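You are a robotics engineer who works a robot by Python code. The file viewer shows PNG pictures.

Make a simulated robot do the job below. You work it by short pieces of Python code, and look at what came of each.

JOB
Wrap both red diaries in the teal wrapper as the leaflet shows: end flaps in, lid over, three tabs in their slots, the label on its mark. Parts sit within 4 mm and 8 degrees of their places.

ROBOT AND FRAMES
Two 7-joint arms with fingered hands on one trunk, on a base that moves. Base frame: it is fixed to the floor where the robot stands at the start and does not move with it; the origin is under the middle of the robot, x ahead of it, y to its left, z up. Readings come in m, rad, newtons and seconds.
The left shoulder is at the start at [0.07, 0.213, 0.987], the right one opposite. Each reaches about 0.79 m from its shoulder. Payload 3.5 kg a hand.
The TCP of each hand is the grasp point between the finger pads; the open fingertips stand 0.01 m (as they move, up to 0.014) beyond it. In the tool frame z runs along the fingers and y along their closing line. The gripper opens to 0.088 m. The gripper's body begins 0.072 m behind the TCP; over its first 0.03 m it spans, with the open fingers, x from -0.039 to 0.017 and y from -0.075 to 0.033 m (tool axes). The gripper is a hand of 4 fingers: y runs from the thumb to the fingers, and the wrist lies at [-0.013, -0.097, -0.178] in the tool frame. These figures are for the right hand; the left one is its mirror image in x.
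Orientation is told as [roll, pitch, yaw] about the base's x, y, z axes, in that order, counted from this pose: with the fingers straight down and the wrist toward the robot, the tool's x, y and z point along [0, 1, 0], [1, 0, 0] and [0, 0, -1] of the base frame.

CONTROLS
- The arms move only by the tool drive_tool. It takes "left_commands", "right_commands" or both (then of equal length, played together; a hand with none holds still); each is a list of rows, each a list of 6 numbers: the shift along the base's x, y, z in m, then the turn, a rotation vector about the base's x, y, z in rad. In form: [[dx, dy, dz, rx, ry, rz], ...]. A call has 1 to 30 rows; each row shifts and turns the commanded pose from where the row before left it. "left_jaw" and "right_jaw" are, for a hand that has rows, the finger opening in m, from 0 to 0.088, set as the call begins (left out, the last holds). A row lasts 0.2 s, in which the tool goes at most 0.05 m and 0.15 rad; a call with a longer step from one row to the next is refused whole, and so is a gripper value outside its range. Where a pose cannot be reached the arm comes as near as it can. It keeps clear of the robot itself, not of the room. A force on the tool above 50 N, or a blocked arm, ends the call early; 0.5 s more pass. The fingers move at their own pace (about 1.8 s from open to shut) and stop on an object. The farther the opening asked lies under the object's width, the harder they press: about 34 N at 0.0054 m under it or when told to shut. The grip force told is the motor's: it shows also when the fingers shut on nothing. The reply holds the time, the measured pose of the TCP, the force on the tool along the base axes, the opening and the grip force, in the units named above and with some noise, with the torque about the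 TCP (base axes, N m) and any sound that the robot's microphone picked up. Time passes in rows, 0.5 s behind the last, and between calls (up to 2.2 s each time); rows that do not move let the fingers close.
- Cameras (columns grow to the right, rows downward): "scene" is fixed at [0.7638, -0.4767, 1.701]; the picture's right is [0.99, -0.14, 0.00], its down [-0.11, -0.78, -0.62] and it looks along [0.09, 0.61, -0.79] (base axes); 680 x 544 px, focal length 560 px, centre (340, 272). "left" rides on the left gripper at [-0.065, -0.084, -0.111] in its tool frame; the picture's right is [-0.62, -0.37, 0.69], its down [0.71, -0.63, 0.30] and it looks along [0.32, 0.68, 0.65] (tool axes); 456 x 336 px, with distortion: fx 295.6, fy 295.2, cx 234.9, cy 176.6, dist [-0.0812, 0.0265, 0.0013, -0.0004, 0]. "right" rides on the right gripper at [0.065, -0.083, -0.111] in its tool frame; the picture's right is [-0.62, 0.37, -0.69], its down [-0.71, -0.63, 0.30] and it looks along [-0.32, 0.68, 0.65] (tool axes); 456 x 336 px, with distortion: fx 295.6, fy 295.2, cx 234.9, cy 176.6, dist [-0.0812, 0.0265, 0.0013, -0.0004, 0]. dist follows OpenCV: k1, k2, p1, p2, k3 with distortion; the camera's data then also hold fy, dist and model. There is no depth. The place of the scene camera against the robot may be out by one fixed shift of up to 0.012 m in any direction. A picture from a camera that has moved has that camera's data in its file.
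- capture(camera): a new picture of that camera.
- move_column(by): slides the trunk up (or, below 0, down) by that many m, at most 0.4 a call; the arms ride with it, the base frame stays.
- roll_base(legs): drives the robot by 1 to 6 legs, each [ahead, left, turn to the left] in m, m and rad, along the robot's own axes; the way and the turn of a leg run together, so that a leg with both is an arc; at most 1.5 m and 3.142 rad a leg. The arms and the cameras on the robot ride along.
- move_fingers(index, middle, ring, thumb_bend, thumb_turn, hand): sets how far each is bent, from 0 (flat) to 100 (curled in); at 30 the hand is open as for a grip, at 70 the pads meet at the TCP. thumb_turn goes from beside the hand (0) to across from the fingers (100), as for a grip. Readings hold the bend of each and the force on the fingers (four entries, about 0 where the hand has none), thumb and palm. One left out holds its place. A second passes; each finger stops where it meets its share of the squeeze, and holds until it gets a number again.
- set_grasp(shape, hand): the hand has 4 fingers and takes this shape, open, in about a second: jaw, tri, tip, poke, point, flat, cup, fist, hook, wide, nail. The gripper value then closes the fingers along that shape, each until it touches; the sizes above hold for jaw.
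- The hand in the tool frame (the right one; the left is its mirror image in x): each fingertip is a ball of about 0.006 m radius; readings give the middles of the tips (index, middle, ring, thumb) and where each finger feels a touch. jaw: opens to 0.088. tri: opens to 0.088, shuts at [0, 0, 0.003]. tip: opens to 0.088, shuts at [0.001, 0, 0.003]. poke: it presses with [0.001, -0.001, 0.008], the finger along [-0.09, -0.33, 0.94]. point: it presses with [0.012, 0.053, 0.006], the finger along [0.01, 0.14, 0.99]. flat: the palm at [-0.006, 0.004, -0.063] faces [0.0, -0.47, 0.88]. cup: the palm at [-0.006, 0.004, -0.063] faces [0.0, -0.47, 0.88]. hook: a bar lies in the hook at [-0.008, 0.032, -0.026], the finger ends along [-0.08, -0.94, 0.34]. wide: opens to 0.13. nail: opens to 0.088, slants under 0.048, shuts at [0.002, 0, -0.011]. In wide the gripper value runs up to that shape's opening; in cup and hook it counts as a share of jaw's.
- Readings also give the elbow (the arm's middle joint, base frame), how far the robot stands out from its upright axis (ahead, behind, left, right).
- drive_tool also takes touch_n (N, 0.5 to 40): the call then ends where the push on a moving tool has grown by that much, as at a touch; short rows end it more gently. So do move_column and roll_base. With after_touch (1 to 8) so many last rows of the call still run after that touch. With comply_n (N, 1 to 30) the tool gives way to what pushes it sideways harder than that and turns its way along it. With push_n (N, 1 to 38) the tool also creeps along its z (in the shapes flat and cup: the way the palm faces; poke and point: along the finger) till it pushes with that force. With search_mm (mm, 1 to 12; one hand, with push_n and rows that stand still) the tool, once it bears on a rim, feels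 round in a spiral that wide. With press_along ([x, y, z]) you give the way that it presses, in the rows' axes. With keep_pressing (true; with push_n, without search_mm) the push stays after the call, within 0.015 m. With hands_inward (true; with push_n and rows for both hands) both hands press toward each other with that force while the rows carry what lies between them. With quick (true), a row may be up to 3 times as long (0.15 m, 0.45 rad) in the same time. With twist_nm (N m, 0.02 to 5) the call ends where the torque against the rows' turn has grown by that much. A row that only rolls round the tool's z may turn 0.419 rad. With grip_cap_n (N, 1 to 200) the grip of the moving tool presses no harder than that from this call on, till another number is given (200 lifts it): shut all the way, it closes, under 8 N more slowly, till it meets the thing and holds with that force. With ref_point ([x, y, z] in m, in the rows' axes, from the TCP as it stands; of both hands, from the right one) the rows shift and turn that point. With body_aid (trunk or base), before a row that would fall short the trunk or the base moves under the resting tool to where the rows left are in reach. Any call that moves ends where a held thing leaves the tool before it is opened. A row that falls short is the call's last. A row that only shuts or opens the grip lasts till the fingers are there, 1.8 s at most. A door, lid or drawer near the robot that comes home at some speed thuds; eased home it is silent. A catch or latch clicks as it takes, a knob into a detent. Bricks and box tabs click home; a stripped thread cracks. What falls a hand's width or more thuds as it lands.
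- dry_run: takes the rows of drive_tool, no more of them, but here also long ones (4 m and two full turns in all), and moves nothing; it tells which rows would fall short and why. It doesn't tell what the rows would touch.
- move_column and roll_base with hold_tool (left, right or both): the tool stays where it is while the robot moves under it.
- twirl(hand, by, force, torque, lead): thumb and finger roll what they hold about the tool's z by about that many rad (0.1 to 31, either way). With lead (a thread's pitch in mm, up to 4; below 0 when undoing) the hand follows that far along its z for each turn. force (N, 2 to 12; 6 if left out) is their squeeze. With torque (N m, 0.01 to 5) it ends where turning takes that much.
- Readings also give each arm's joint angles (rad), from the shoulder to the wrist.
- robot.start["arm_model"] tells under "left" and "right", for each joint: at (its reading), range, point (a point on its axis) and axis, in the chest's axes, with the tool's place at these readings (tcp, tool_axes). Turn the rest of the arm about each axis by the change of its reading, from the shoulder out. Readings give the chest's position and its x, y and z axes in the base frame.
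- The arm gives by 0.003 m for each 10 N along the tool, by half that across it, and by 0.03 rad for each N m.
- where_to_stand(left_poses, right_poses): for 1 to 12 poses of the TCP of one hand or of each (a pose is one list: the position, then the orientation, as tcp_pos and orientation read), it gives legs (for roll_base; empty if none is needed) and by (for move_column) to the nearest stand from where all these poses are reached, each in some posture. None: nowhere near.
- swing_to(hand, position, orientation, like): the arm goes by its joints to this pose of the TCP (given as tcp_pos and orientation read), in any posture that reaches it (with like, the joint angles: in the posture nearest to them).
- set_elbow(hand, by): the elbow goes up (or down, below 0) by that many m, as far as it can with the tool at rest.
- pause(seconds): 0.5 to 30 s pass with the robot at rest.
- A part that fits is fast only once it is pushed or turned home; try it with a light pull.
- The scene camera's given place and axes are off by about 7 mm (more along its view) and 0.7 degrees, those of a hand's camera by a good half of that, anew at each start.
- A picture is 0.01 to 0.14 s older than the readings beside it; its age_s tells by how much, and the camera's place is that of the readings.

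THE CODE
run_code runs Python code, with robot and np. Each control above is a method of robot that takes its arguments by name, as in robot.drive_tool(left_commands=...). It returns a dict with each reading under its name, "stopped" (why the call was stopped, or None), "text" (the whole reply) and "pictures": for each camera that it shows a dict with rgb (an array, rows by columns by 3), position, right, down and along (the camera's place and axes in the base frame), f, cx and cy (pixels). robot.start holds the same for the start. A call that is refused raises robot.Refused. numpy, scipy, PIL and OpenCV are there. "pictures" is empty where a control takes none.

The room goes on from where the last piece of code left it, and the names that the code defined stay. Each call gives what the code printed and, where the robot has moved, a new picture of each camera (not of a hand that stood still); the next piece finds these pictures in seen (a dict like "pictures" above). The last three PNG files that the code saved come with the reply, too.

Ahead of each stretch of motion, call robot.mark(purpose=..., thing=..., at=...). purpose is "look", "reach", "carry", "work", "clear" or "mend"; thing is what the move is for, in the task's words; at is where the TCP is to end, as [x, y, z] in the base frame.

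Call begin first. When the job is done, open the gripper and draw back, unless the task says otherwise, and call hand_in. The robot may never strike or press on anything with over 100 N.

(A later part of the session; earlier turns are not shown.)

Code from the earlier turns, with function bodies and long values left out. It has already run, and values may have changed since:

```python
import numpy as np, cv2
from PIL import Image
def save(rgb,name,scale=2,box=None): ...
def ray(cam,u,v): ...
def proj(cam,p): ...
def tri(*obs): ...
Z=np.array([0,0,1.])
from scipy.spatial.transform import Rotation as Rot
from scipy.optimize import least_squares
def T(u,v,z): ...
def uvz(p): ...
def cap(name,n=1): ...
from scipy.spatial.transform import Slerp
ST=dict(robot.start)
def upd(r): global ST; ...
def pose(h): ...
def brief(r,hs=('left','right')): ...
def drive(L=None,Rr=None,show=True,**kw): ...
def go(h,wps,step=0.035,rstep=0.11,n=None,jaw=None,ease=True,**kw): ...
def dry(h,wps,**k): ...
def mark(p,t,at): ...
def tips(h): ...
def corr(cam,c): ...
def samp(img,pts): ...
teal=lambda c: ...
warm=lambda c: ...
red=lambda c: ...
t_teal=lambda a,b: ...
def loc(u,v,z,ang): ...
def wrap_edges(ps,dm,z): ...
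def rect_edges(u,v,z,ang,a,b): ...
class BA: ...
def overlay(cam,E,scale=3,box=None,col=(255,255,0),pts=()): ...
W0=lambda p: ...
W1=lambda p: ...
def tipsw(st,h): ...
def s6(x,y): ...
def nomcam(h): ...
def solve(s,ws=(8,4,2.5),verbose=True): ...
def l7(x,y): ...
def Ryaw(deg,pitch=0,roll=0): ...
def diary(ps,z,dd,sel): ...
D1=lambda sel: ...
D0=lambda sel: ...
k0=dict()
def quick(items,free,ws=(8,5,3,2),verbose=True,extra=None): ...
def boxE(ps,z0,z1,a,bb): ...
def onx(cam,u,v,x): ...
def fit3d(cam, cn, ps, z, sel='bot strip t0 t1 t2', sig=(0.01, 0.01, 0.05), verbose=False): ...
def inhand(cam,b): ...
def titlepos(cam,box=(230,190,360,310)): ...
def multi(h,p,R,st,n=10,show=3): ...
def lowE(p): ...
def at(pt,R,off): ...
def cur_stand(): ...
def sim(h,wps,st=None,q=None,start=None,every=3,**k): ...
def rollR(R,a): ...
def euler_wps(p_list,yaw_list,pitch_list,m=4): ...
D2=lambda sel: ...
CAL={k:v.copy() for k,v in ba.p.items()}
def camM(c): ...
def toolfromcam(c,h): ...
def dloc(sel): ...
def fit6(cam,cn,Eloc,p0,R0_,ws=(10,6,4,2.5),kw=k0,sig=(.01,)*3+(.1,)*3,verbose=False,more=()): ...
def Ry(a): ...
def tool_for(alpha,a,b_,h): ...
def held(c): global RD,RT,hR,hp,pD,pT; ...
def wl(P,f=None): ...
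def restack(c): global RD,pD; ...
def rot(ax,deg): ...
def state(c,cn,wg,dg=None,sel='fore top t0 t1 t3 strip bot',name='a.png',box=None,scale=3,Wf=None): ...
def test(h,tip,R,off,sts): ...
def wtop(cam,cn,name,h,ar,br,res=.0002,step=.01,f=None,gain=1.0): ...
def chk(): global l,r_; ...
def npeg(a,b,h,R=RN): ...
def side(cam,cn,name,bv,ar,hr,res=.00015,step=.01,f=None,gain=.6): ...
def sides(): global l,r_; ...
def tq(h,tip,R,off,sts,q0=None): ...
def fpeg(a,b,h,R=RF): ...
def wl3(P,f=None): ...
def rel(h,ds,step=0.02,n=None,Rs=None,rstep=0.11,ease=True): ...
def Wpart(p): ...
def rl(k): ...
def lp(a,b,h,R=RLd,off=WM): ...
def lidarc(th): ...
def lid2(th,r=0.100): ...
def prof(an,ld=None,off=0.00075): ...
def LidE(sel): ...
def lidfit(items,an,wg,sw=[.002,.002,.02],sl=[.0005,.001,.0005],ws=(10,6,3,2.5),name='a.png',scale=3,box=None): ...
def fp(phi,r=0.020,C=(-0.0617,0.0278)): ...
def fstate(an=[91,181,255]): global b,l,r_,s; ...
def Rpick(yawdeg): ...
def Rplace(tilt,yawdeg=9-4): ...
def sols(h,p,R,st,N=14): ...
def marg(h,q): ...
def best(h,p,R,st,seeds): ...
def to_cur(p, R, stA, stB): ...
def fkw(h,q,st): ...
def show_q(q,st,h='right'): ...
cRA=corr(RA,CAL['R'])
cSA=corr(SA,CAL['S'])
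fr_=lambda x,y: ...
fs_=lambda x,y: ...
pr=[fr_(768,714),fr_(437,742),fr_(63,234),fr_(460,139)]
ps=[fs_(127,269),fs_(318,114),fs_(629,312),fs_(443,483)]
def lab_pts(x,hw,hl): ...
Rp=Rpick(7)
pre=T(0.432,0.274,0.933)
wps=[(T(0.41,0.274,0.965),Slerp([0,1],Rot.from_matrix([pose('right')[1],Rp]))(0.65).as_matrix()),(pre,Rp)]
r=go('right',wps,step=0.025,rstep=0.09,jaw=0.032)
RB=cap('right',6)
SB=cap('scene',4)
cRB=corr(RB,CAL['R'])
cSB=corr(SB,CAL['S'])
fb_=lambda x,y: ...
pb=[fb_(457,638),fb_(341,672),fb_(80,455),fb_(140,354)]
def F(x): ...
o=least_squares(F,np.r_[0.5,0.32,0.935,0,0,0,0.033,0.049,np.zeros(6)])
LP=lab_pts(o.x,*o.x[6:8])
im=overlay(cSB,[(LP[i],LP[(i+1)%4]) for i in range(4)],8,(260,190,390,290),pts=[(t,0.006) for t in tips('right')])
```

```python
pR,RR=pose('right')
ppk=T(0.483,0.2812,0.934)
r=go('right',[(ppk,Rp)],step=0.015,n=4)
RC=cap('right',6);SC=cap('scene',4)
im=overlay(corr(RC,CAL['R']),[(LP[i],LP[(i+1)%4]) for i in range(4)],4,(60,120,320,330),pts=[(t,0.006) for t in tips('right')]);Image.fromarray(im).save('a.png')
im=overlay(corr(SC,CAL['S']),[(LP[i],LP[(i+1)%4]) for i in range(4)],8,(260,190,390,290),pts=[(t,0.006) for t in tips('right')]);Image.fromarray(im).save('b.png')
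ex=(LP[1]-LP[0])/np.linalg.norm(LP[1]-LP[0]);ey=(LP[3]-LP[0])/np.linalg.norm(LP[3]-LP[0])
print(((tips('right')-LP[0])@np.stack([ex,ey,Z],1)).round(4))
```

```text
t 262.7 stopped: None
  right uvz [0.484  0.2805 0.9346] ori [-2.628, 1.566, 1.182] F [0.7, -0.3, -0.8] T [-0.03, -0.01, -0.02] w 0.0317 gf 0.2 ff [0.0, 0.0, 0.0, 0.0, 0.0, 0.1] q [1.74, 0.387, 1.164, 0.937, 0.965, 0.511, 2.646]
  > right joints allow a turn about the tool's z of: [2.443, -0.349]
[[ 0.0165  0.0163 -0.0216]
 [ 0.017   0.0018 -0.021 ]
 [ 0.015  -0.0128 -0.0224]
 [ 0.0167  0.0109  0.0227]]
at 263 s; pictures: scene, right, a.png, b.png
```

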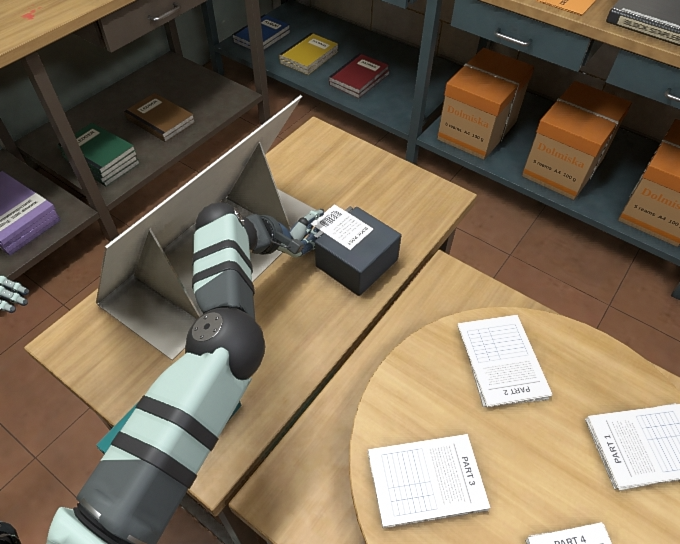

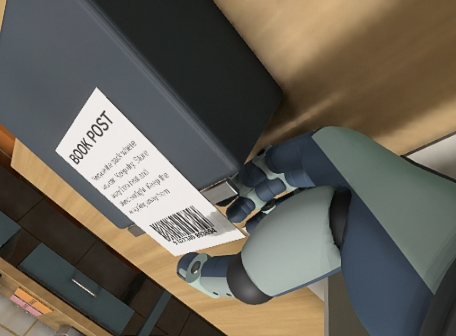

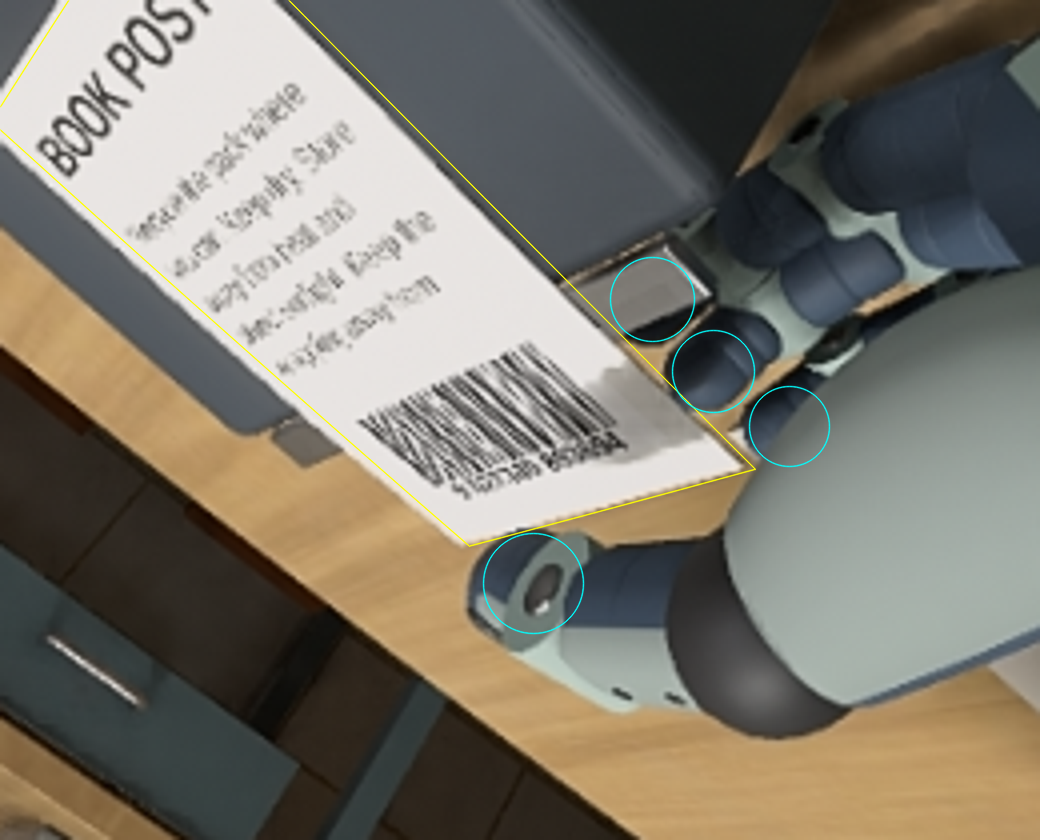

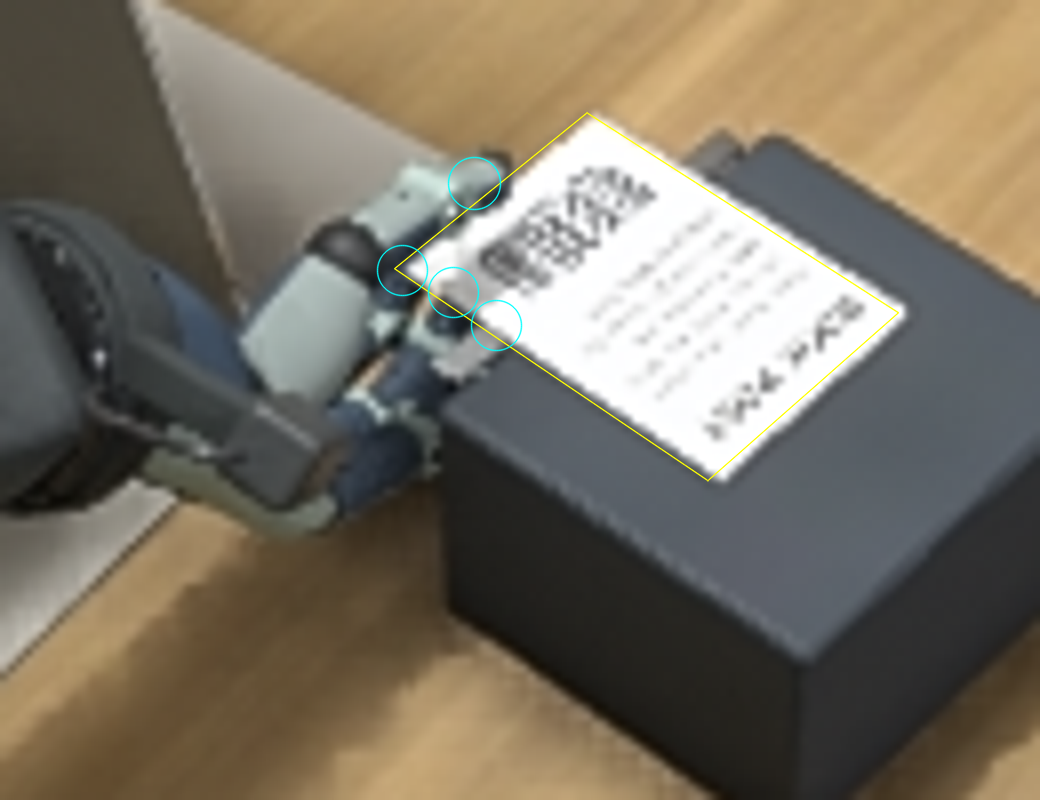

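```python
HW,HL=0.0333,0.048
def Lab(sel='nfbe'):  # label-local: x short side, y long side
    c=np.array([[-HW,-HL,0],[HW,-HL,0],[HW,HL,0],[-HW,HL,0]])
    D=dict(e=(c[0],c[1]),f=(c[1],c[2]),b=(c[2],c[3]),n=(c[3],c[0]))
    return np.array([D[k] for k in sel])
RL0=np.stack([ex,ey,np.cross(ex,ey)],1);print(np.linalg.det(RL0),RL0[2])
cL0=LP.mean(0)
cRC=corr(RC,CAL['R'])
p6,R6_,b=fit6(RC,'R',Lab(),cL0,RL0,sig=(.004,)*3+(.02,)*3,verbose=True)
print(uvz(p6),(p6-cL0).round(4),Rot.from_matrix(R6_@RL0.T).as_rotvec().round(3))
E=Lab()@R6_.T+p6
im=overlay(cRC,E,4,(40,70,300,290));Image.fromarray(im).save('a.png')
# tool pose implied by the camera data of this picture
def tool_from_cam(c,h='right'):
    A=np.stack([c['right'],c['down'],c['along']],1)
    if h=='right': M=np.array([[-0.62,0.37,-0.69],[-0.71,-0.63,0.30],[-0.32,0.68,0.65]]).T;off=np.array([0.065,-0.083,-0.111])
    else: M=np.array([[-0.62,-0.37,0.69],[0.71,-0.63,0.30],[0.32,0.68,0.65]]).T;off=np.array([-0.065,-0.084,-0.111])
    u,_,vt=np.linalg.svd(M);R=A@(u@vt).T
    return np.array(c['position'])-R@off,R
pt,Rt=tool_from_cam(RC);print(uvz(pt),Rot.from_matrix(Rt@pose('right')[1].T).as_rotvec().round(3))
print((((np.array(ST['right_fingertips'])@pose('right')[1].T+pt)-p6)@R6_+[HW,HL,0]).round(4))
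print([k for k in RC if k!='rgb'])
```

```text
1.0000000000000002 [ 0.0038  0.0023 -1.    ]
[(99, 0.14)]
x [ 0.002   0.0006  0.0004  0.0061 -0.0062 -0.0026] +- [0.0003 0.0002 0.0002 0.0052 0.0039 0.0053]
[0.5019 0.3199 0.9346] [0.002  0.0006 0.0004] [ 0.006 -0.006 -0.003]
[0.485  0.2803 0.935 ] [-0.001  0.002  0.002]
[[ 0.0153  0.0153  0.0216]
 [ 0.0157  0.0008  0.0209]
 [ 0.0137 -0.0139  0.0222]
 [ 0.0159  0.0098 -0.0227]]
['position', 'right', 'down', 'along', 'f', 'cx', 'cy', 'fy', 'dist', 'model', 'age_s']
at 263 s; pictures: a.png
```

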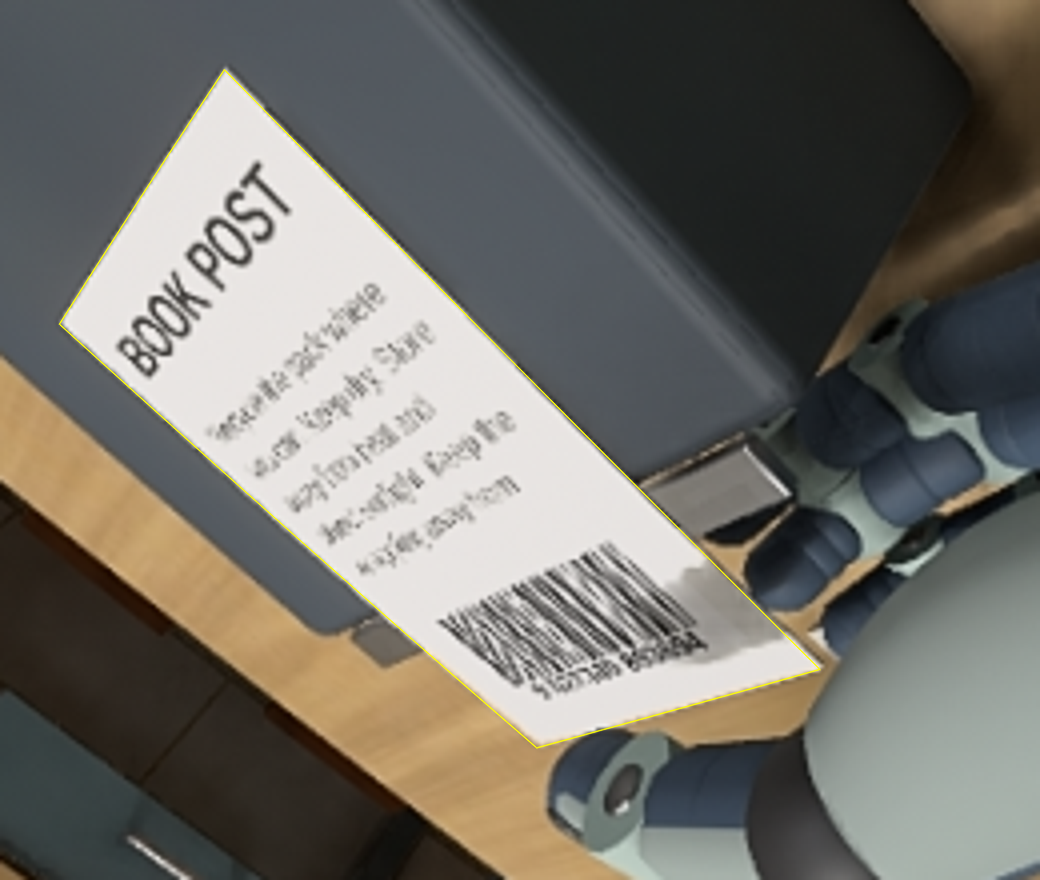

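```python
d=0.002*ey-0.0003*Z
rows=[list(d)+[0,0,0]]+[[0.]*6]*5
r=drive(None,rows,right_jaw=0.0,grip_cap_n=14)
print(r['right_fingertips'],r['right_touch'],r['right_bend'])
RD=cap('right',6);SD=cap('scene',4)
im=overlay(corr(RD,CAL['R']),[],4,(40,70,300,290));Image.fromarray(im).save('a.png')
im=overlay(corr(SD,CAL['S']),[],8,(260,190,390,290));Image.fromarray(im).save('b.png')
```

```text
t 264.4 stopped: None
  right uvz [0.4839 0.2827 0.9356] ori [-2.658, 1.566, 1.153] F [-0.7, -0.4, 0.1] T [0.01, -0.01, 0.0] w 0.0003 gf 8.5 ff [0.3, 0.4, 0.0, 0.0, 1.2, 0.1] q [1.744, 0.396, 1.164, 0.951, 0.969, 0.517, 2.649]
  > right joints allow a turn about the tool's z of: [2.443, -0.349]
[[0.0049, 0.0037, 0.0041], [-0.0089, 0.0034, 0.0043], [-0.0232, 0.0017, -0.0004], [0.0006, -0.0075, 0.0033]] [None, [-0.0095, -0.0024, 0.0043], None, [0.0, -0.0018, 0.0039]] [70.0, 70.0, 71.0, 70.0, 100.0]
at 264 s; pictures: scene, right, a.png, b.png
```

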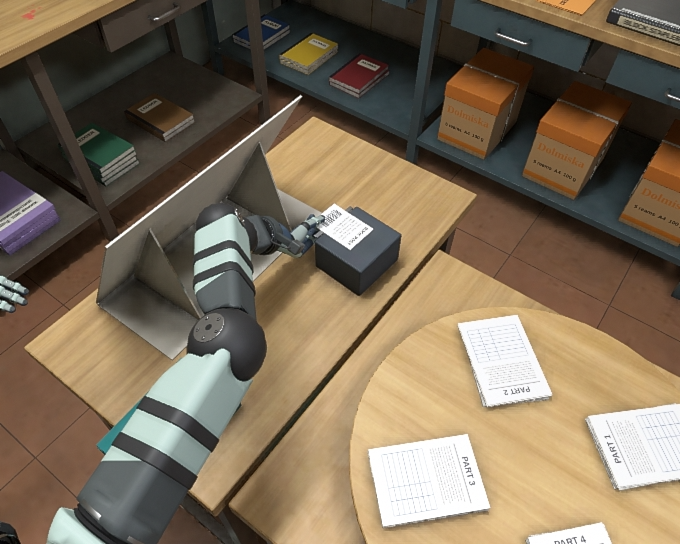

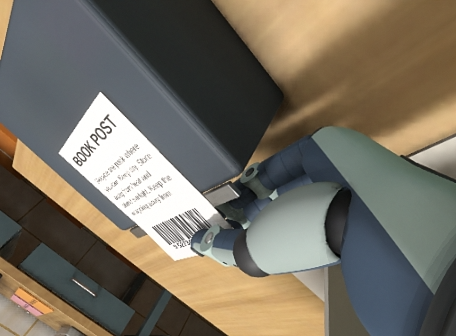

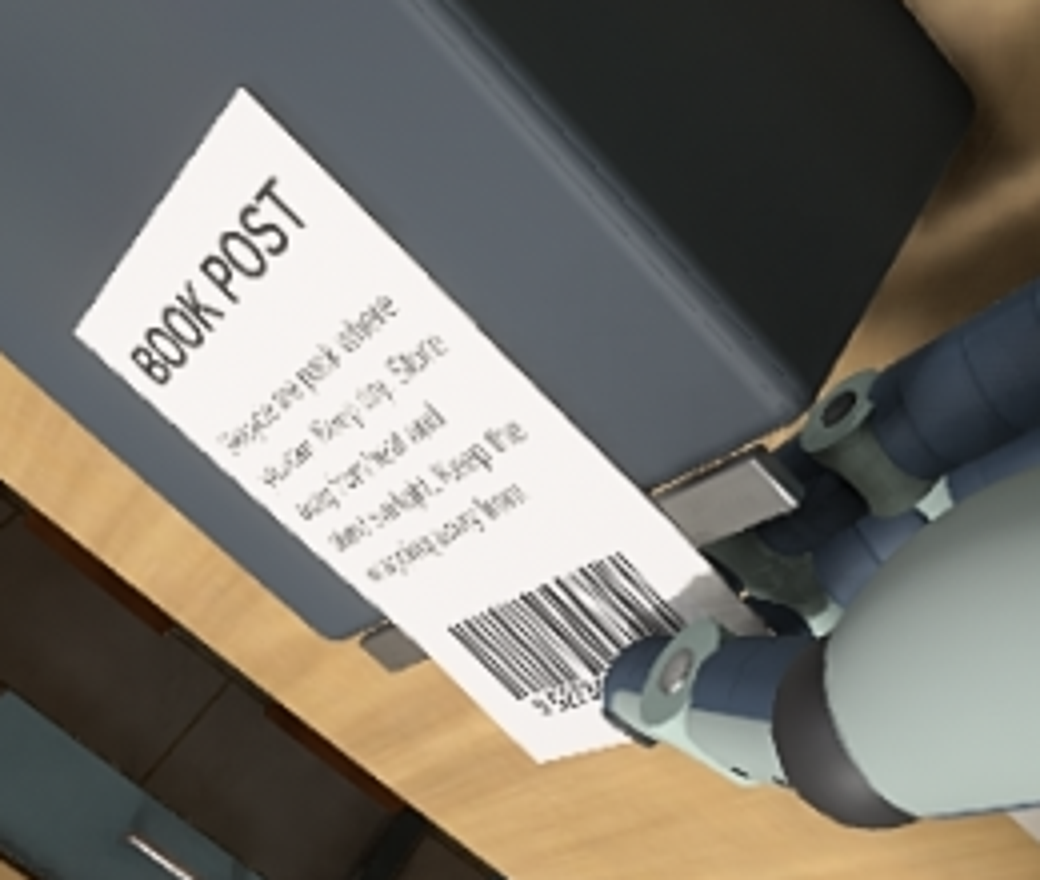

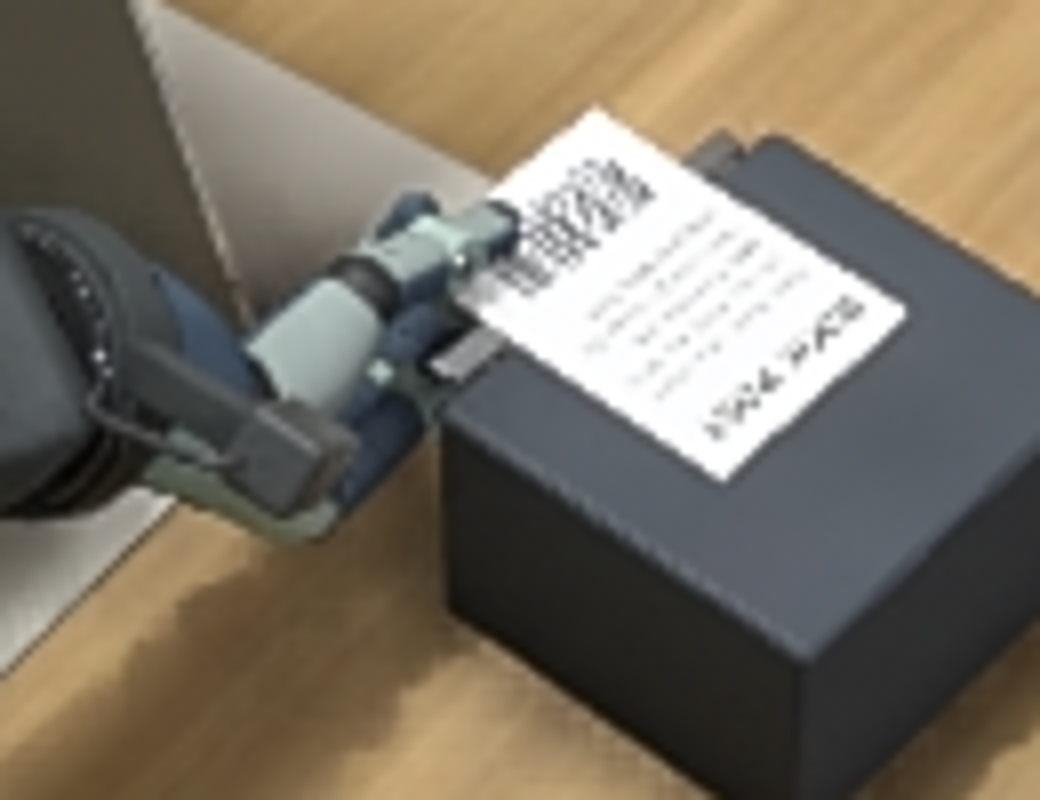

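```python
r=upd(robot.capture(camera='right'))
print({k:v for k,v in r.items() if k.startswith('right')})
c=cap('right',6)
im=overlay(corr(c,CAL['R']),[],7,(50,80,250,280));Image.fromarray(im).save('a.png')
```

```text
{}
at 264 s; pictures: a.png
```

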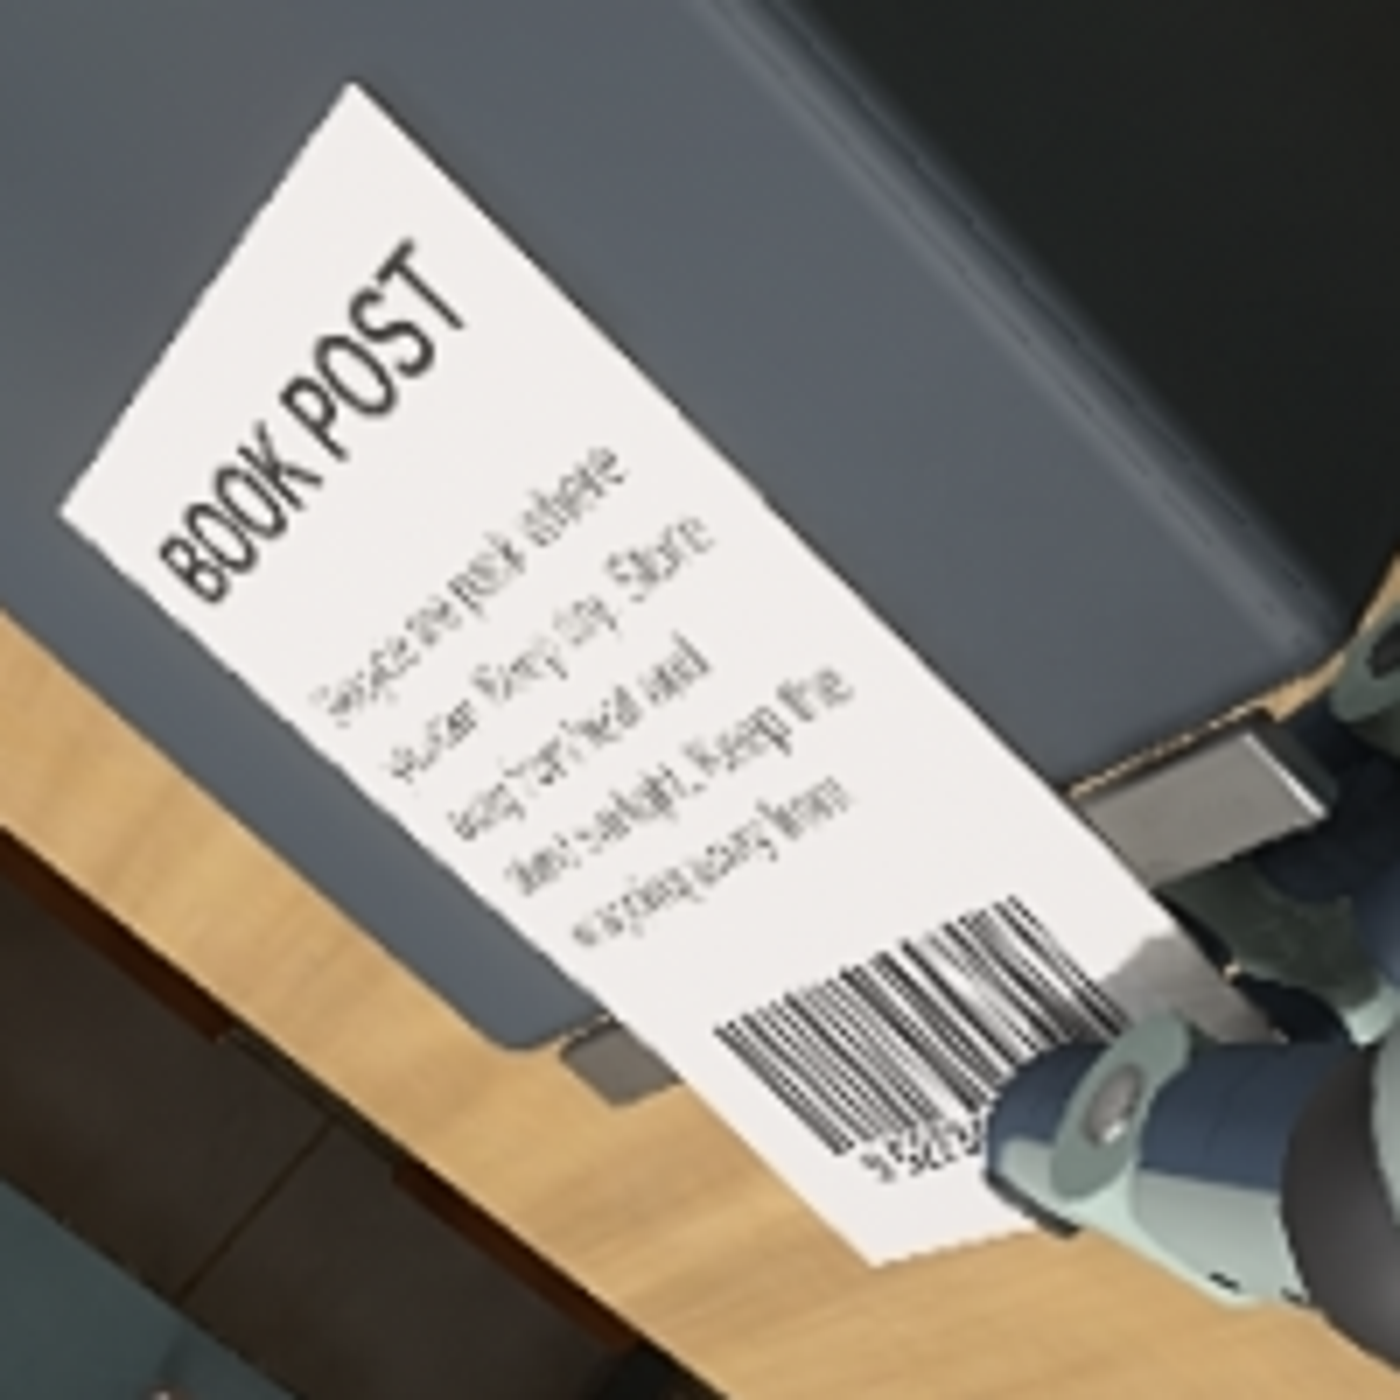

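```python
r=upd(robot.pause(seconds=0.5));brief(r,['right'])
print(r['right_fingertips'],r['right_touch'],r['right_bend'],r.get('right_mean force'))
```

```text
t 264.9 stopped: None
  right uvz [0.483  0.2842 0.9365] ori [-2.761, 1.565, 1.048] F [0.3, 1.0, 1.7] T [-0.02, -0.03, 0.02] w 0.0003 gf 14.4 ff [5.4, 5.9, 0.0, 0.1, 13.3, 0.0] q [1.744, 0.396, 1.164, 0.949, 0.967, 0.515, 2.648]
[[0.0053, 0.0041, 0.0016], [-0.0101, 0.004, 0.004], [-0.0226, -0.0008, 0.0004], [-0.0007, -0.004, 0.0019]] [[0.0055, -0.0004, 0.0022], [-0.01, -0.0005, 0.0044], None, [-0.0004, -0.0001, 0.002]] [71.0, 70.0, 72.0, 70.0, 100.0] [0.16, -0.18, 1.23]
at 265 s; pictures: scene, right
```

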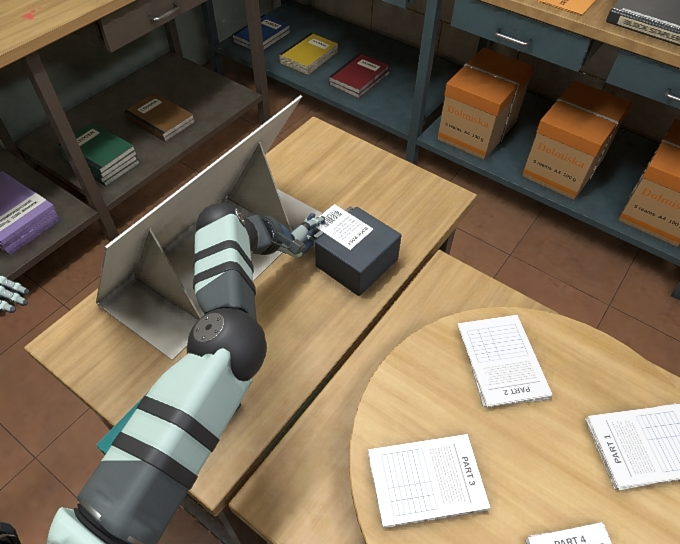

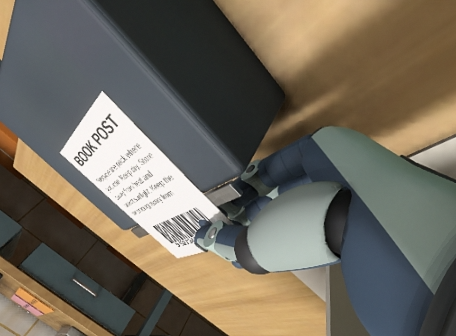

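```python
mark('carry','label',T(0.483,0.27,0.99))
d=(0.012*Z-0.002*ey)/3
r=drive(None,[list(d)+[0,0,0]]*3,touch_n=7)
print(r['right_fingertips'],r['right_touch'],r['right_bend'])
RD=cap('right',6);SD=cap('scene',4)
im=overlay(corr(RD,CAL['R']),[],4,(40,70,300,290));Image.fromarray(im).save('a.png')
im=overlay(corr(SD,CAL['S']),[],8,(260,190,390,290));Image.fromarray(im).save('b.png')
```

```text
t 265.9 stopped: None
  right uvz [0.4847 0.2804 0.9475] ori [-2.629, 1.567, 1.182] F [0.6, 0.3, -0.5] T [0.0, -0.01, 0.01] w 0.0003 gf 14.3 ff [7.6, 5.4, 0.0, 0.0, 12.9, 0.1] q [1.761, 0.386, 1.173, 0.934, 0.986, 0.501, 2.639]
  > right joints allow a turn about the tool's z of: [2.443, -0.349]
[[0.0046, 0.0041, 0.0031], [-0.0101, 0.004, 0.004], [-0.0226, -0.0008, 0.0004], [0.0005, -0.0037, 0.0022]] [[0.0061, 0.0023, 0.0015], [-0.0091, -0.0002, 0.0032], None, [0.0009, -0.0002, 0.0026]] [71.0, 71.0, 72.0, 70.0, 100.0]
at 266 s; pictures: scene, right, a.png, b.png
```

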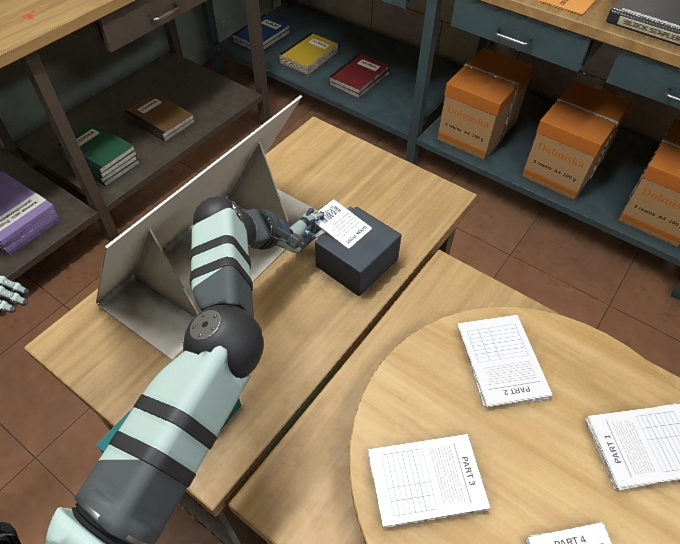

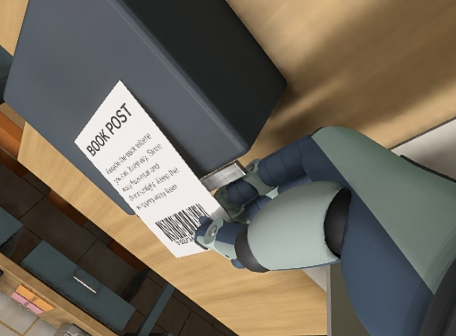

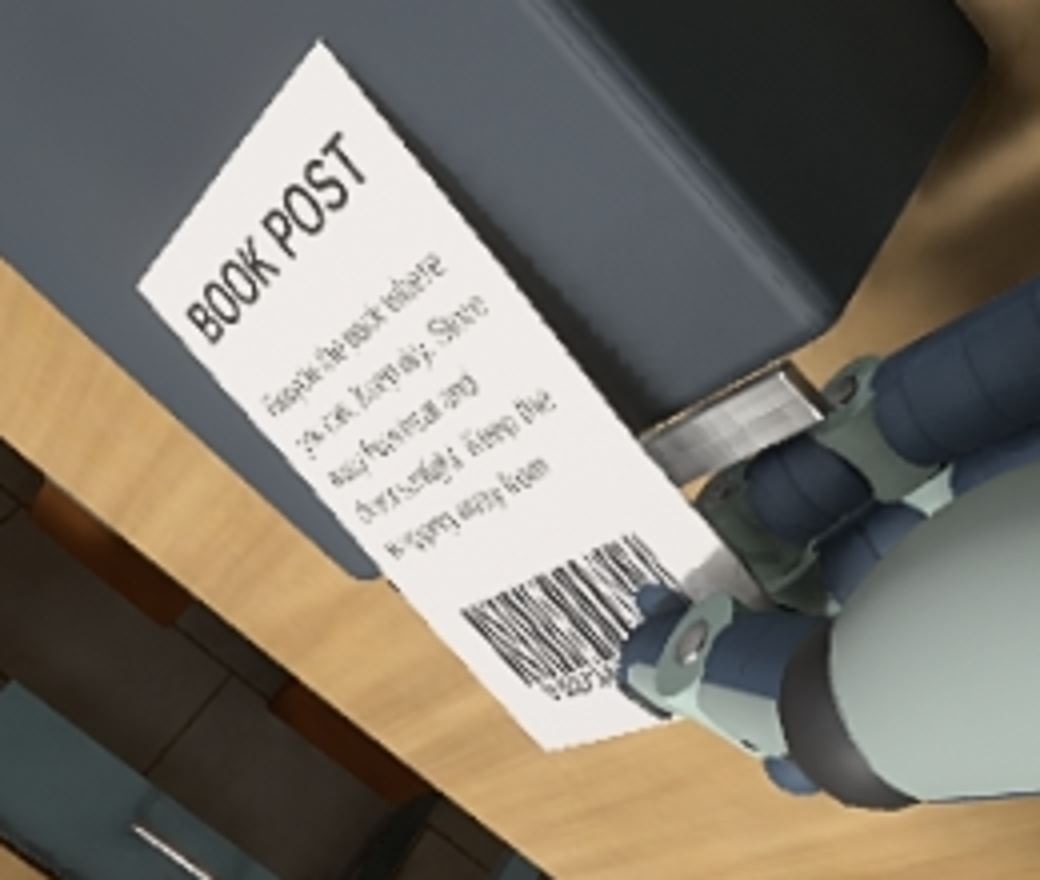

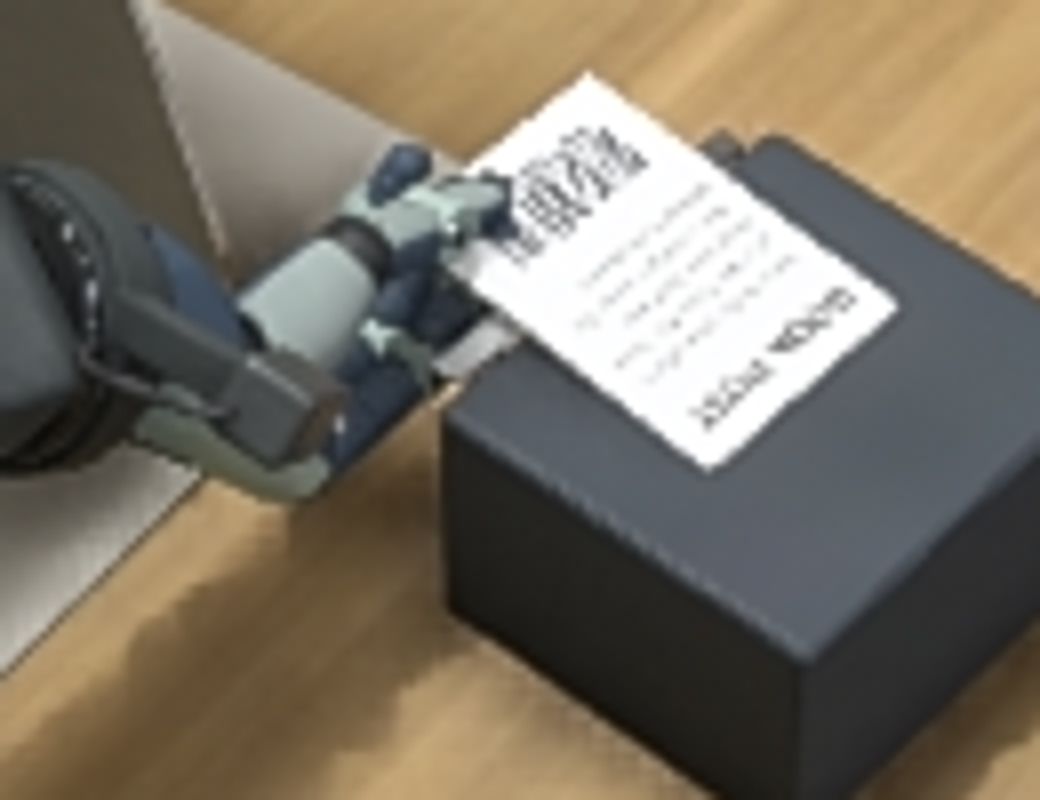

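```python
pR,RR=pose('right')
r=go('right',[(pR-0.009*ey+0.005*Z,Rp),(pR-0.010*ey+0.025*Z,Rp),(pR-0.004*ey+0.06*Z,Rp)],step=0.012,grip_cap_n=5)
print(r['right_fingertips'],r['right_touch'],r['right_bend'])
RD=cap('right',6);SD=cap('scene',4)
im=overlay(corr(RD,CAL['R']),[],4,(40,70,300,290));Image.fromarray(im).save('a.png')
im=overlay(corr(SD,CAL['S']),[],8,(260,170,390,270));Image.fromarray(im).save('b.png')
```

```text
t 267.8 stopped: None
  right uvz [0.4859 0.2773 1.0082] ori [-1.145, 1.563, 2.655] F [-0.9, -0.5, -0.8] T [0.02, 0.01, -0.04] w 0.0003 gf 5.3 ff [3.4, 2.5, 0.0, 0.0, 5.6, 0.0] q [1.855, 0.346, 1.213, 0.855, 1.087, 0.435, 2.597]
  > right joints allow a turn about the tool's z of: [2.443, -0.349]
[[0.0046, 0.0041, 0.0031], [-0.01, 0.0032, 0.0029], [-0.0226, -0.0008, 0.0004], [-0.0006, -0.0052, 0.0031]] [[0.0055, 0.0018, 0.0024], [-0.0089, -0.0008, 0.0033], None, [-0.0015, 0.0, 0.0032]] [70.0, 71.0, 72.0, 70.0, 100.0]
at 268 s; pictures: scene, right, a.png, b.png
```

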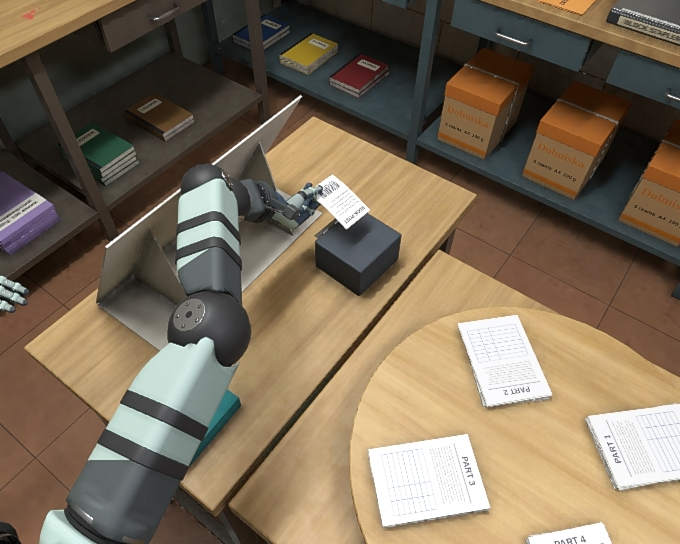

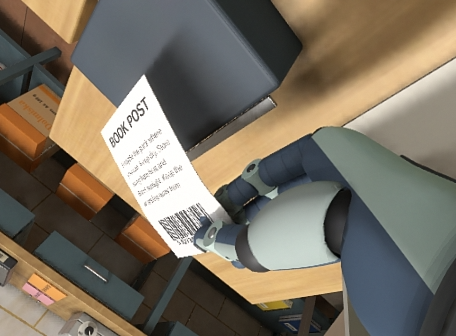

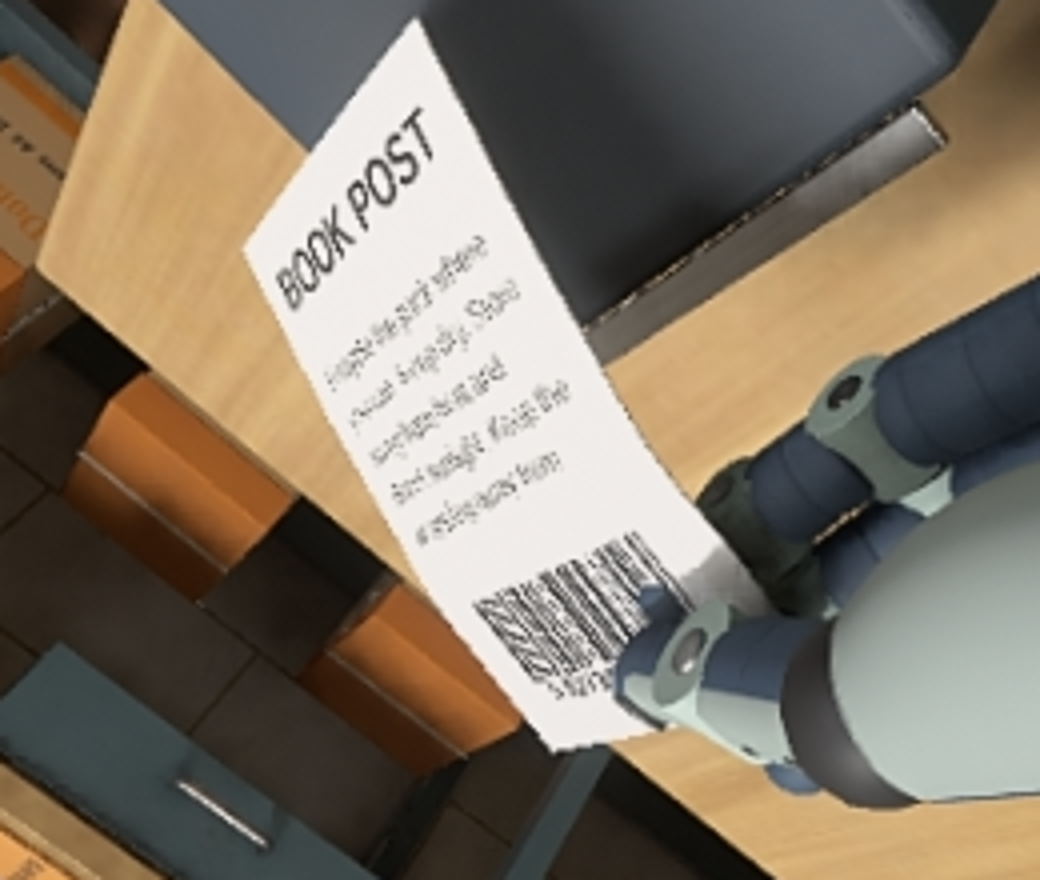

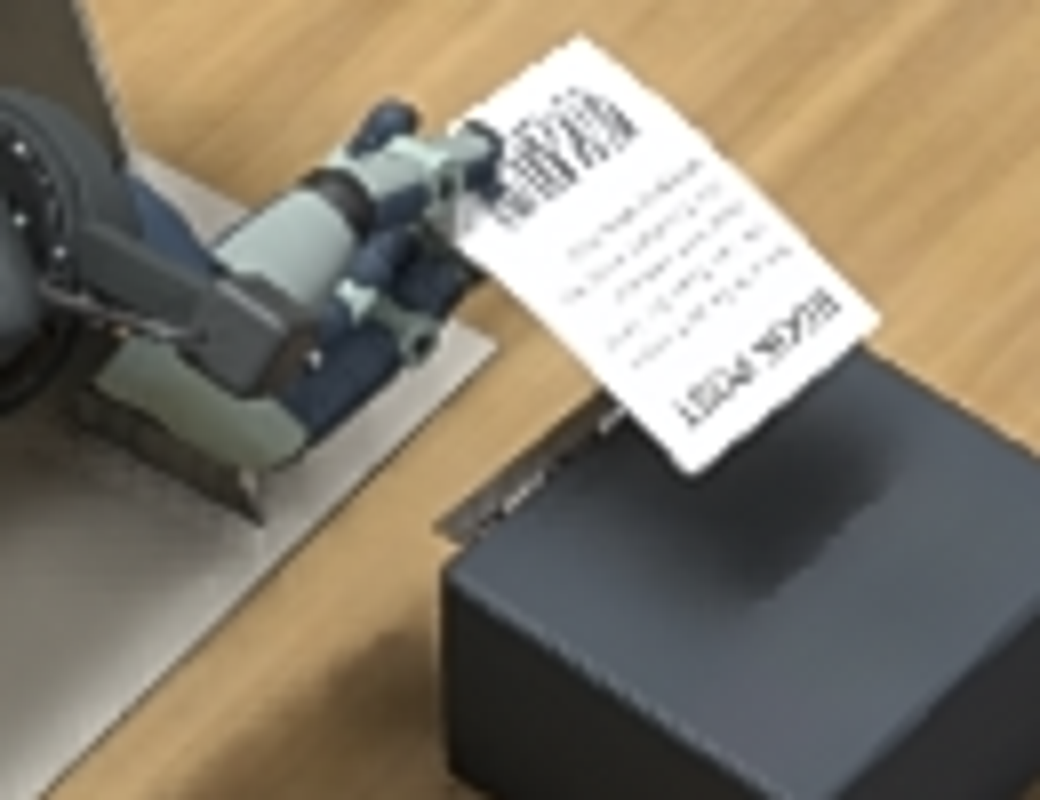

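```python
SEG=2*HL/3
def lab3(p0,R0,k1,k2,seg=None):
    # p0: middle of the front (barcode) edge; R0: x short side, y along, z down ; k: bend down
    seg=seg or [SEG]*3
    C=[p0];ang=0
    for L_,k in zip(seg,(0,k1,k2)):
        ang+=k;C.append(C[-1]+L_*(np.cos(ang)*R0[:,1]+np.sin(ang)*R0[:,2]))
    C=np.array(C);return C-HW*R0[:,0],C+HW*R0[:,0]   # near, far long edges
def labE(N,F_,sel):
    D={'e':(N[0],F_[0]),'e2':((N[0]+F_[0])/2+.2*(F_[0]-N[0])*0,F_[0]),'b':(N[3],F_[3])}
    for i in range(3): D['n%d'%(i+1)]=(N[i],N[i+1]);D['f%d'%(i+1)]=(F_[i],F_[i+1])
    D['n1b']=(N[0]+.55*(N[1]-N[0]),N[1])
    return [D[k] for k in sel.split()]
cRD=corr(RD,CAL['R']);cSD=corr(SD,CAL['S'])
f4=lambda x,y:((x+.5)/4-.5+40,(y+.5)/4-.5+70);f8=lambda x,y:((x+.5)/8-.5+260,(y+.5)/8-.5+170)
obs=[(cRD,'N',3,f4(414,14)),(cRD,'F',3,f4(243,251)),(cRD,'F',0,f4(553,753)),(cRD,'N',1,f4(675,483)),(cRD,'F',1,f4(420,585)),
     (cSD,'N',3,f8(692,478)),(cSD,'F',3,f8(881,320)),(cSD,'F',0,f8(580,34)),(cSD,'F',1,f8(697,118))]
pt,Rt=tool_from_cam(RD);pR,RR=pose('right')
p00=pt+Rt@np.array([-0.0135,0,0.021])
def mdl(x): return lab3(p00+x[:3],Rot.from_rotvec(x[3:6]).as_matrix()@RL0,x[6],x[7])
def F(x):
    N,F_=mdl(x);return np.r_[np.concatenate([proj(c,(N if s_=='N' else F_)[i]+(x[8:11] if c is cSD else 0))[0]-np.array(q) for c,s_,i,q in obs]),x[8:11]*300]
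o=least_squares(F,np.zeros(11));print(o.x.round(4),o.fun.round(1));x0=o.x
def items(p):
    x=p['x'];return mdl(x)
b=quick([(RD,'R',lambda p:labE(*mdl(p['x']),'e2 b n1b n2 n3 f1 f2 f3'),k0),(SD,'S',lambda p:[(a+p['d'],b_+p['d']) for a,b_ in labE(*mdl(p['x']),'e2 b n2 n3 f1 f2 f3')],k0)],dict(x=(x0[:8],[.004]*3+[.1]*5),d=(x0[8:],[.003]*3)),ws=(4,3,2))
N,F_=mdl(b.p['x']);print(((N-pt)@Rt).round(4));print(((F_-pt)@Rt).round(4))
print('slopes',np.degrees(np.arcsin(-np.diff(N[:,2])/SEG)).round(1))
E=labE(N,F_,'e b n1 n2 n3 f1 f2 f3')+[(N[1],F_[1]),(N[2],F_[2])]
Image.fromarray(overlay(cRD,E,4,(40,70,300,290))).save('a.png')
for nm,a,b_ in[('PIP ring',(845,392),(421,346)),('DIP ring',(722,490),(440,232))]:
    P_,e=tri((cRD,*f4(*a)),(cSD,*f8(*b_)));print(nm,((P_-pt)@Rt).round(4),np.round(e,4))
for xs in(0.012,0.016,0.02):
  for nm,a in[('PIP',(845,392)),('DIP',(722,490))]:
    o_,d_=ray(cRD,*f4(*a));o_=(o_-pt)@Rt;d_=d_@Rt;print(nm,(o_+d_*(xs-o_[0])/d_[0]).round(4))
```

```text
[-0.0019 -0.0053  0.0027  0.114   0.1865  0.0003  0.4619 -0.6228  0.0051 -0.0012  0.0006] [ 0.7 -0.2 -0.9 -0.4 -0.9 -0.8 -1.2 -0.4  2.1  1.9 -0.8 -0.8 -0.  -0.4  0.9  0.5 -0.8  0.8  1.5 -0.4  0.2]
[(80, 0.26), (41, 0.57)]
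x [-0.0021 -0.0044  0.0013  0.1139  0.1522  0.0169  0.416  -0.4695] +- [0.0006 0.0007 0.0004 0.0164 0.0134 0.0072 0.0317 0.0364]
d [ 0.0058 -0.0009  0.0012] +- [0.0008 0.002  0.0021]
[[-0.0096 -0.0025 -0.0166]
 [ 0.0218  0.0032 -0.0152]
 [ 0.0483  0.0211 -0.0144]
 [ 0.08    0.0251 -0.0129]]
[[-0.0131 -0.0002  0.0498]
 [ 0.0184  0.0055  0.0513]
 [ 0.0449  0.0234  0.052 ]
 [ 0.0766  0.0274  0.0536]]
slopes [10.5 34.3  7.4]
PIP ring [ 0.0082  0.034  -0.0174] [0. 0.]
DIP ring [ 0.0116  0.006  -0.012 ] [0.0045 0.0045]
PIP [ 0.012   0.0259 -0.0244]
DIP [ 0.012   0.0141 -0.0077]
PIP [ 0.016   0.0173 -0.0317]
DIP [ 0.016   0.0064 -0.0164]
PIP [ 0.02    0.0087 -0.0391]
DIP [ 0.02   -0.0013 -0.0251]
at 268 s; pictures: a.png
```

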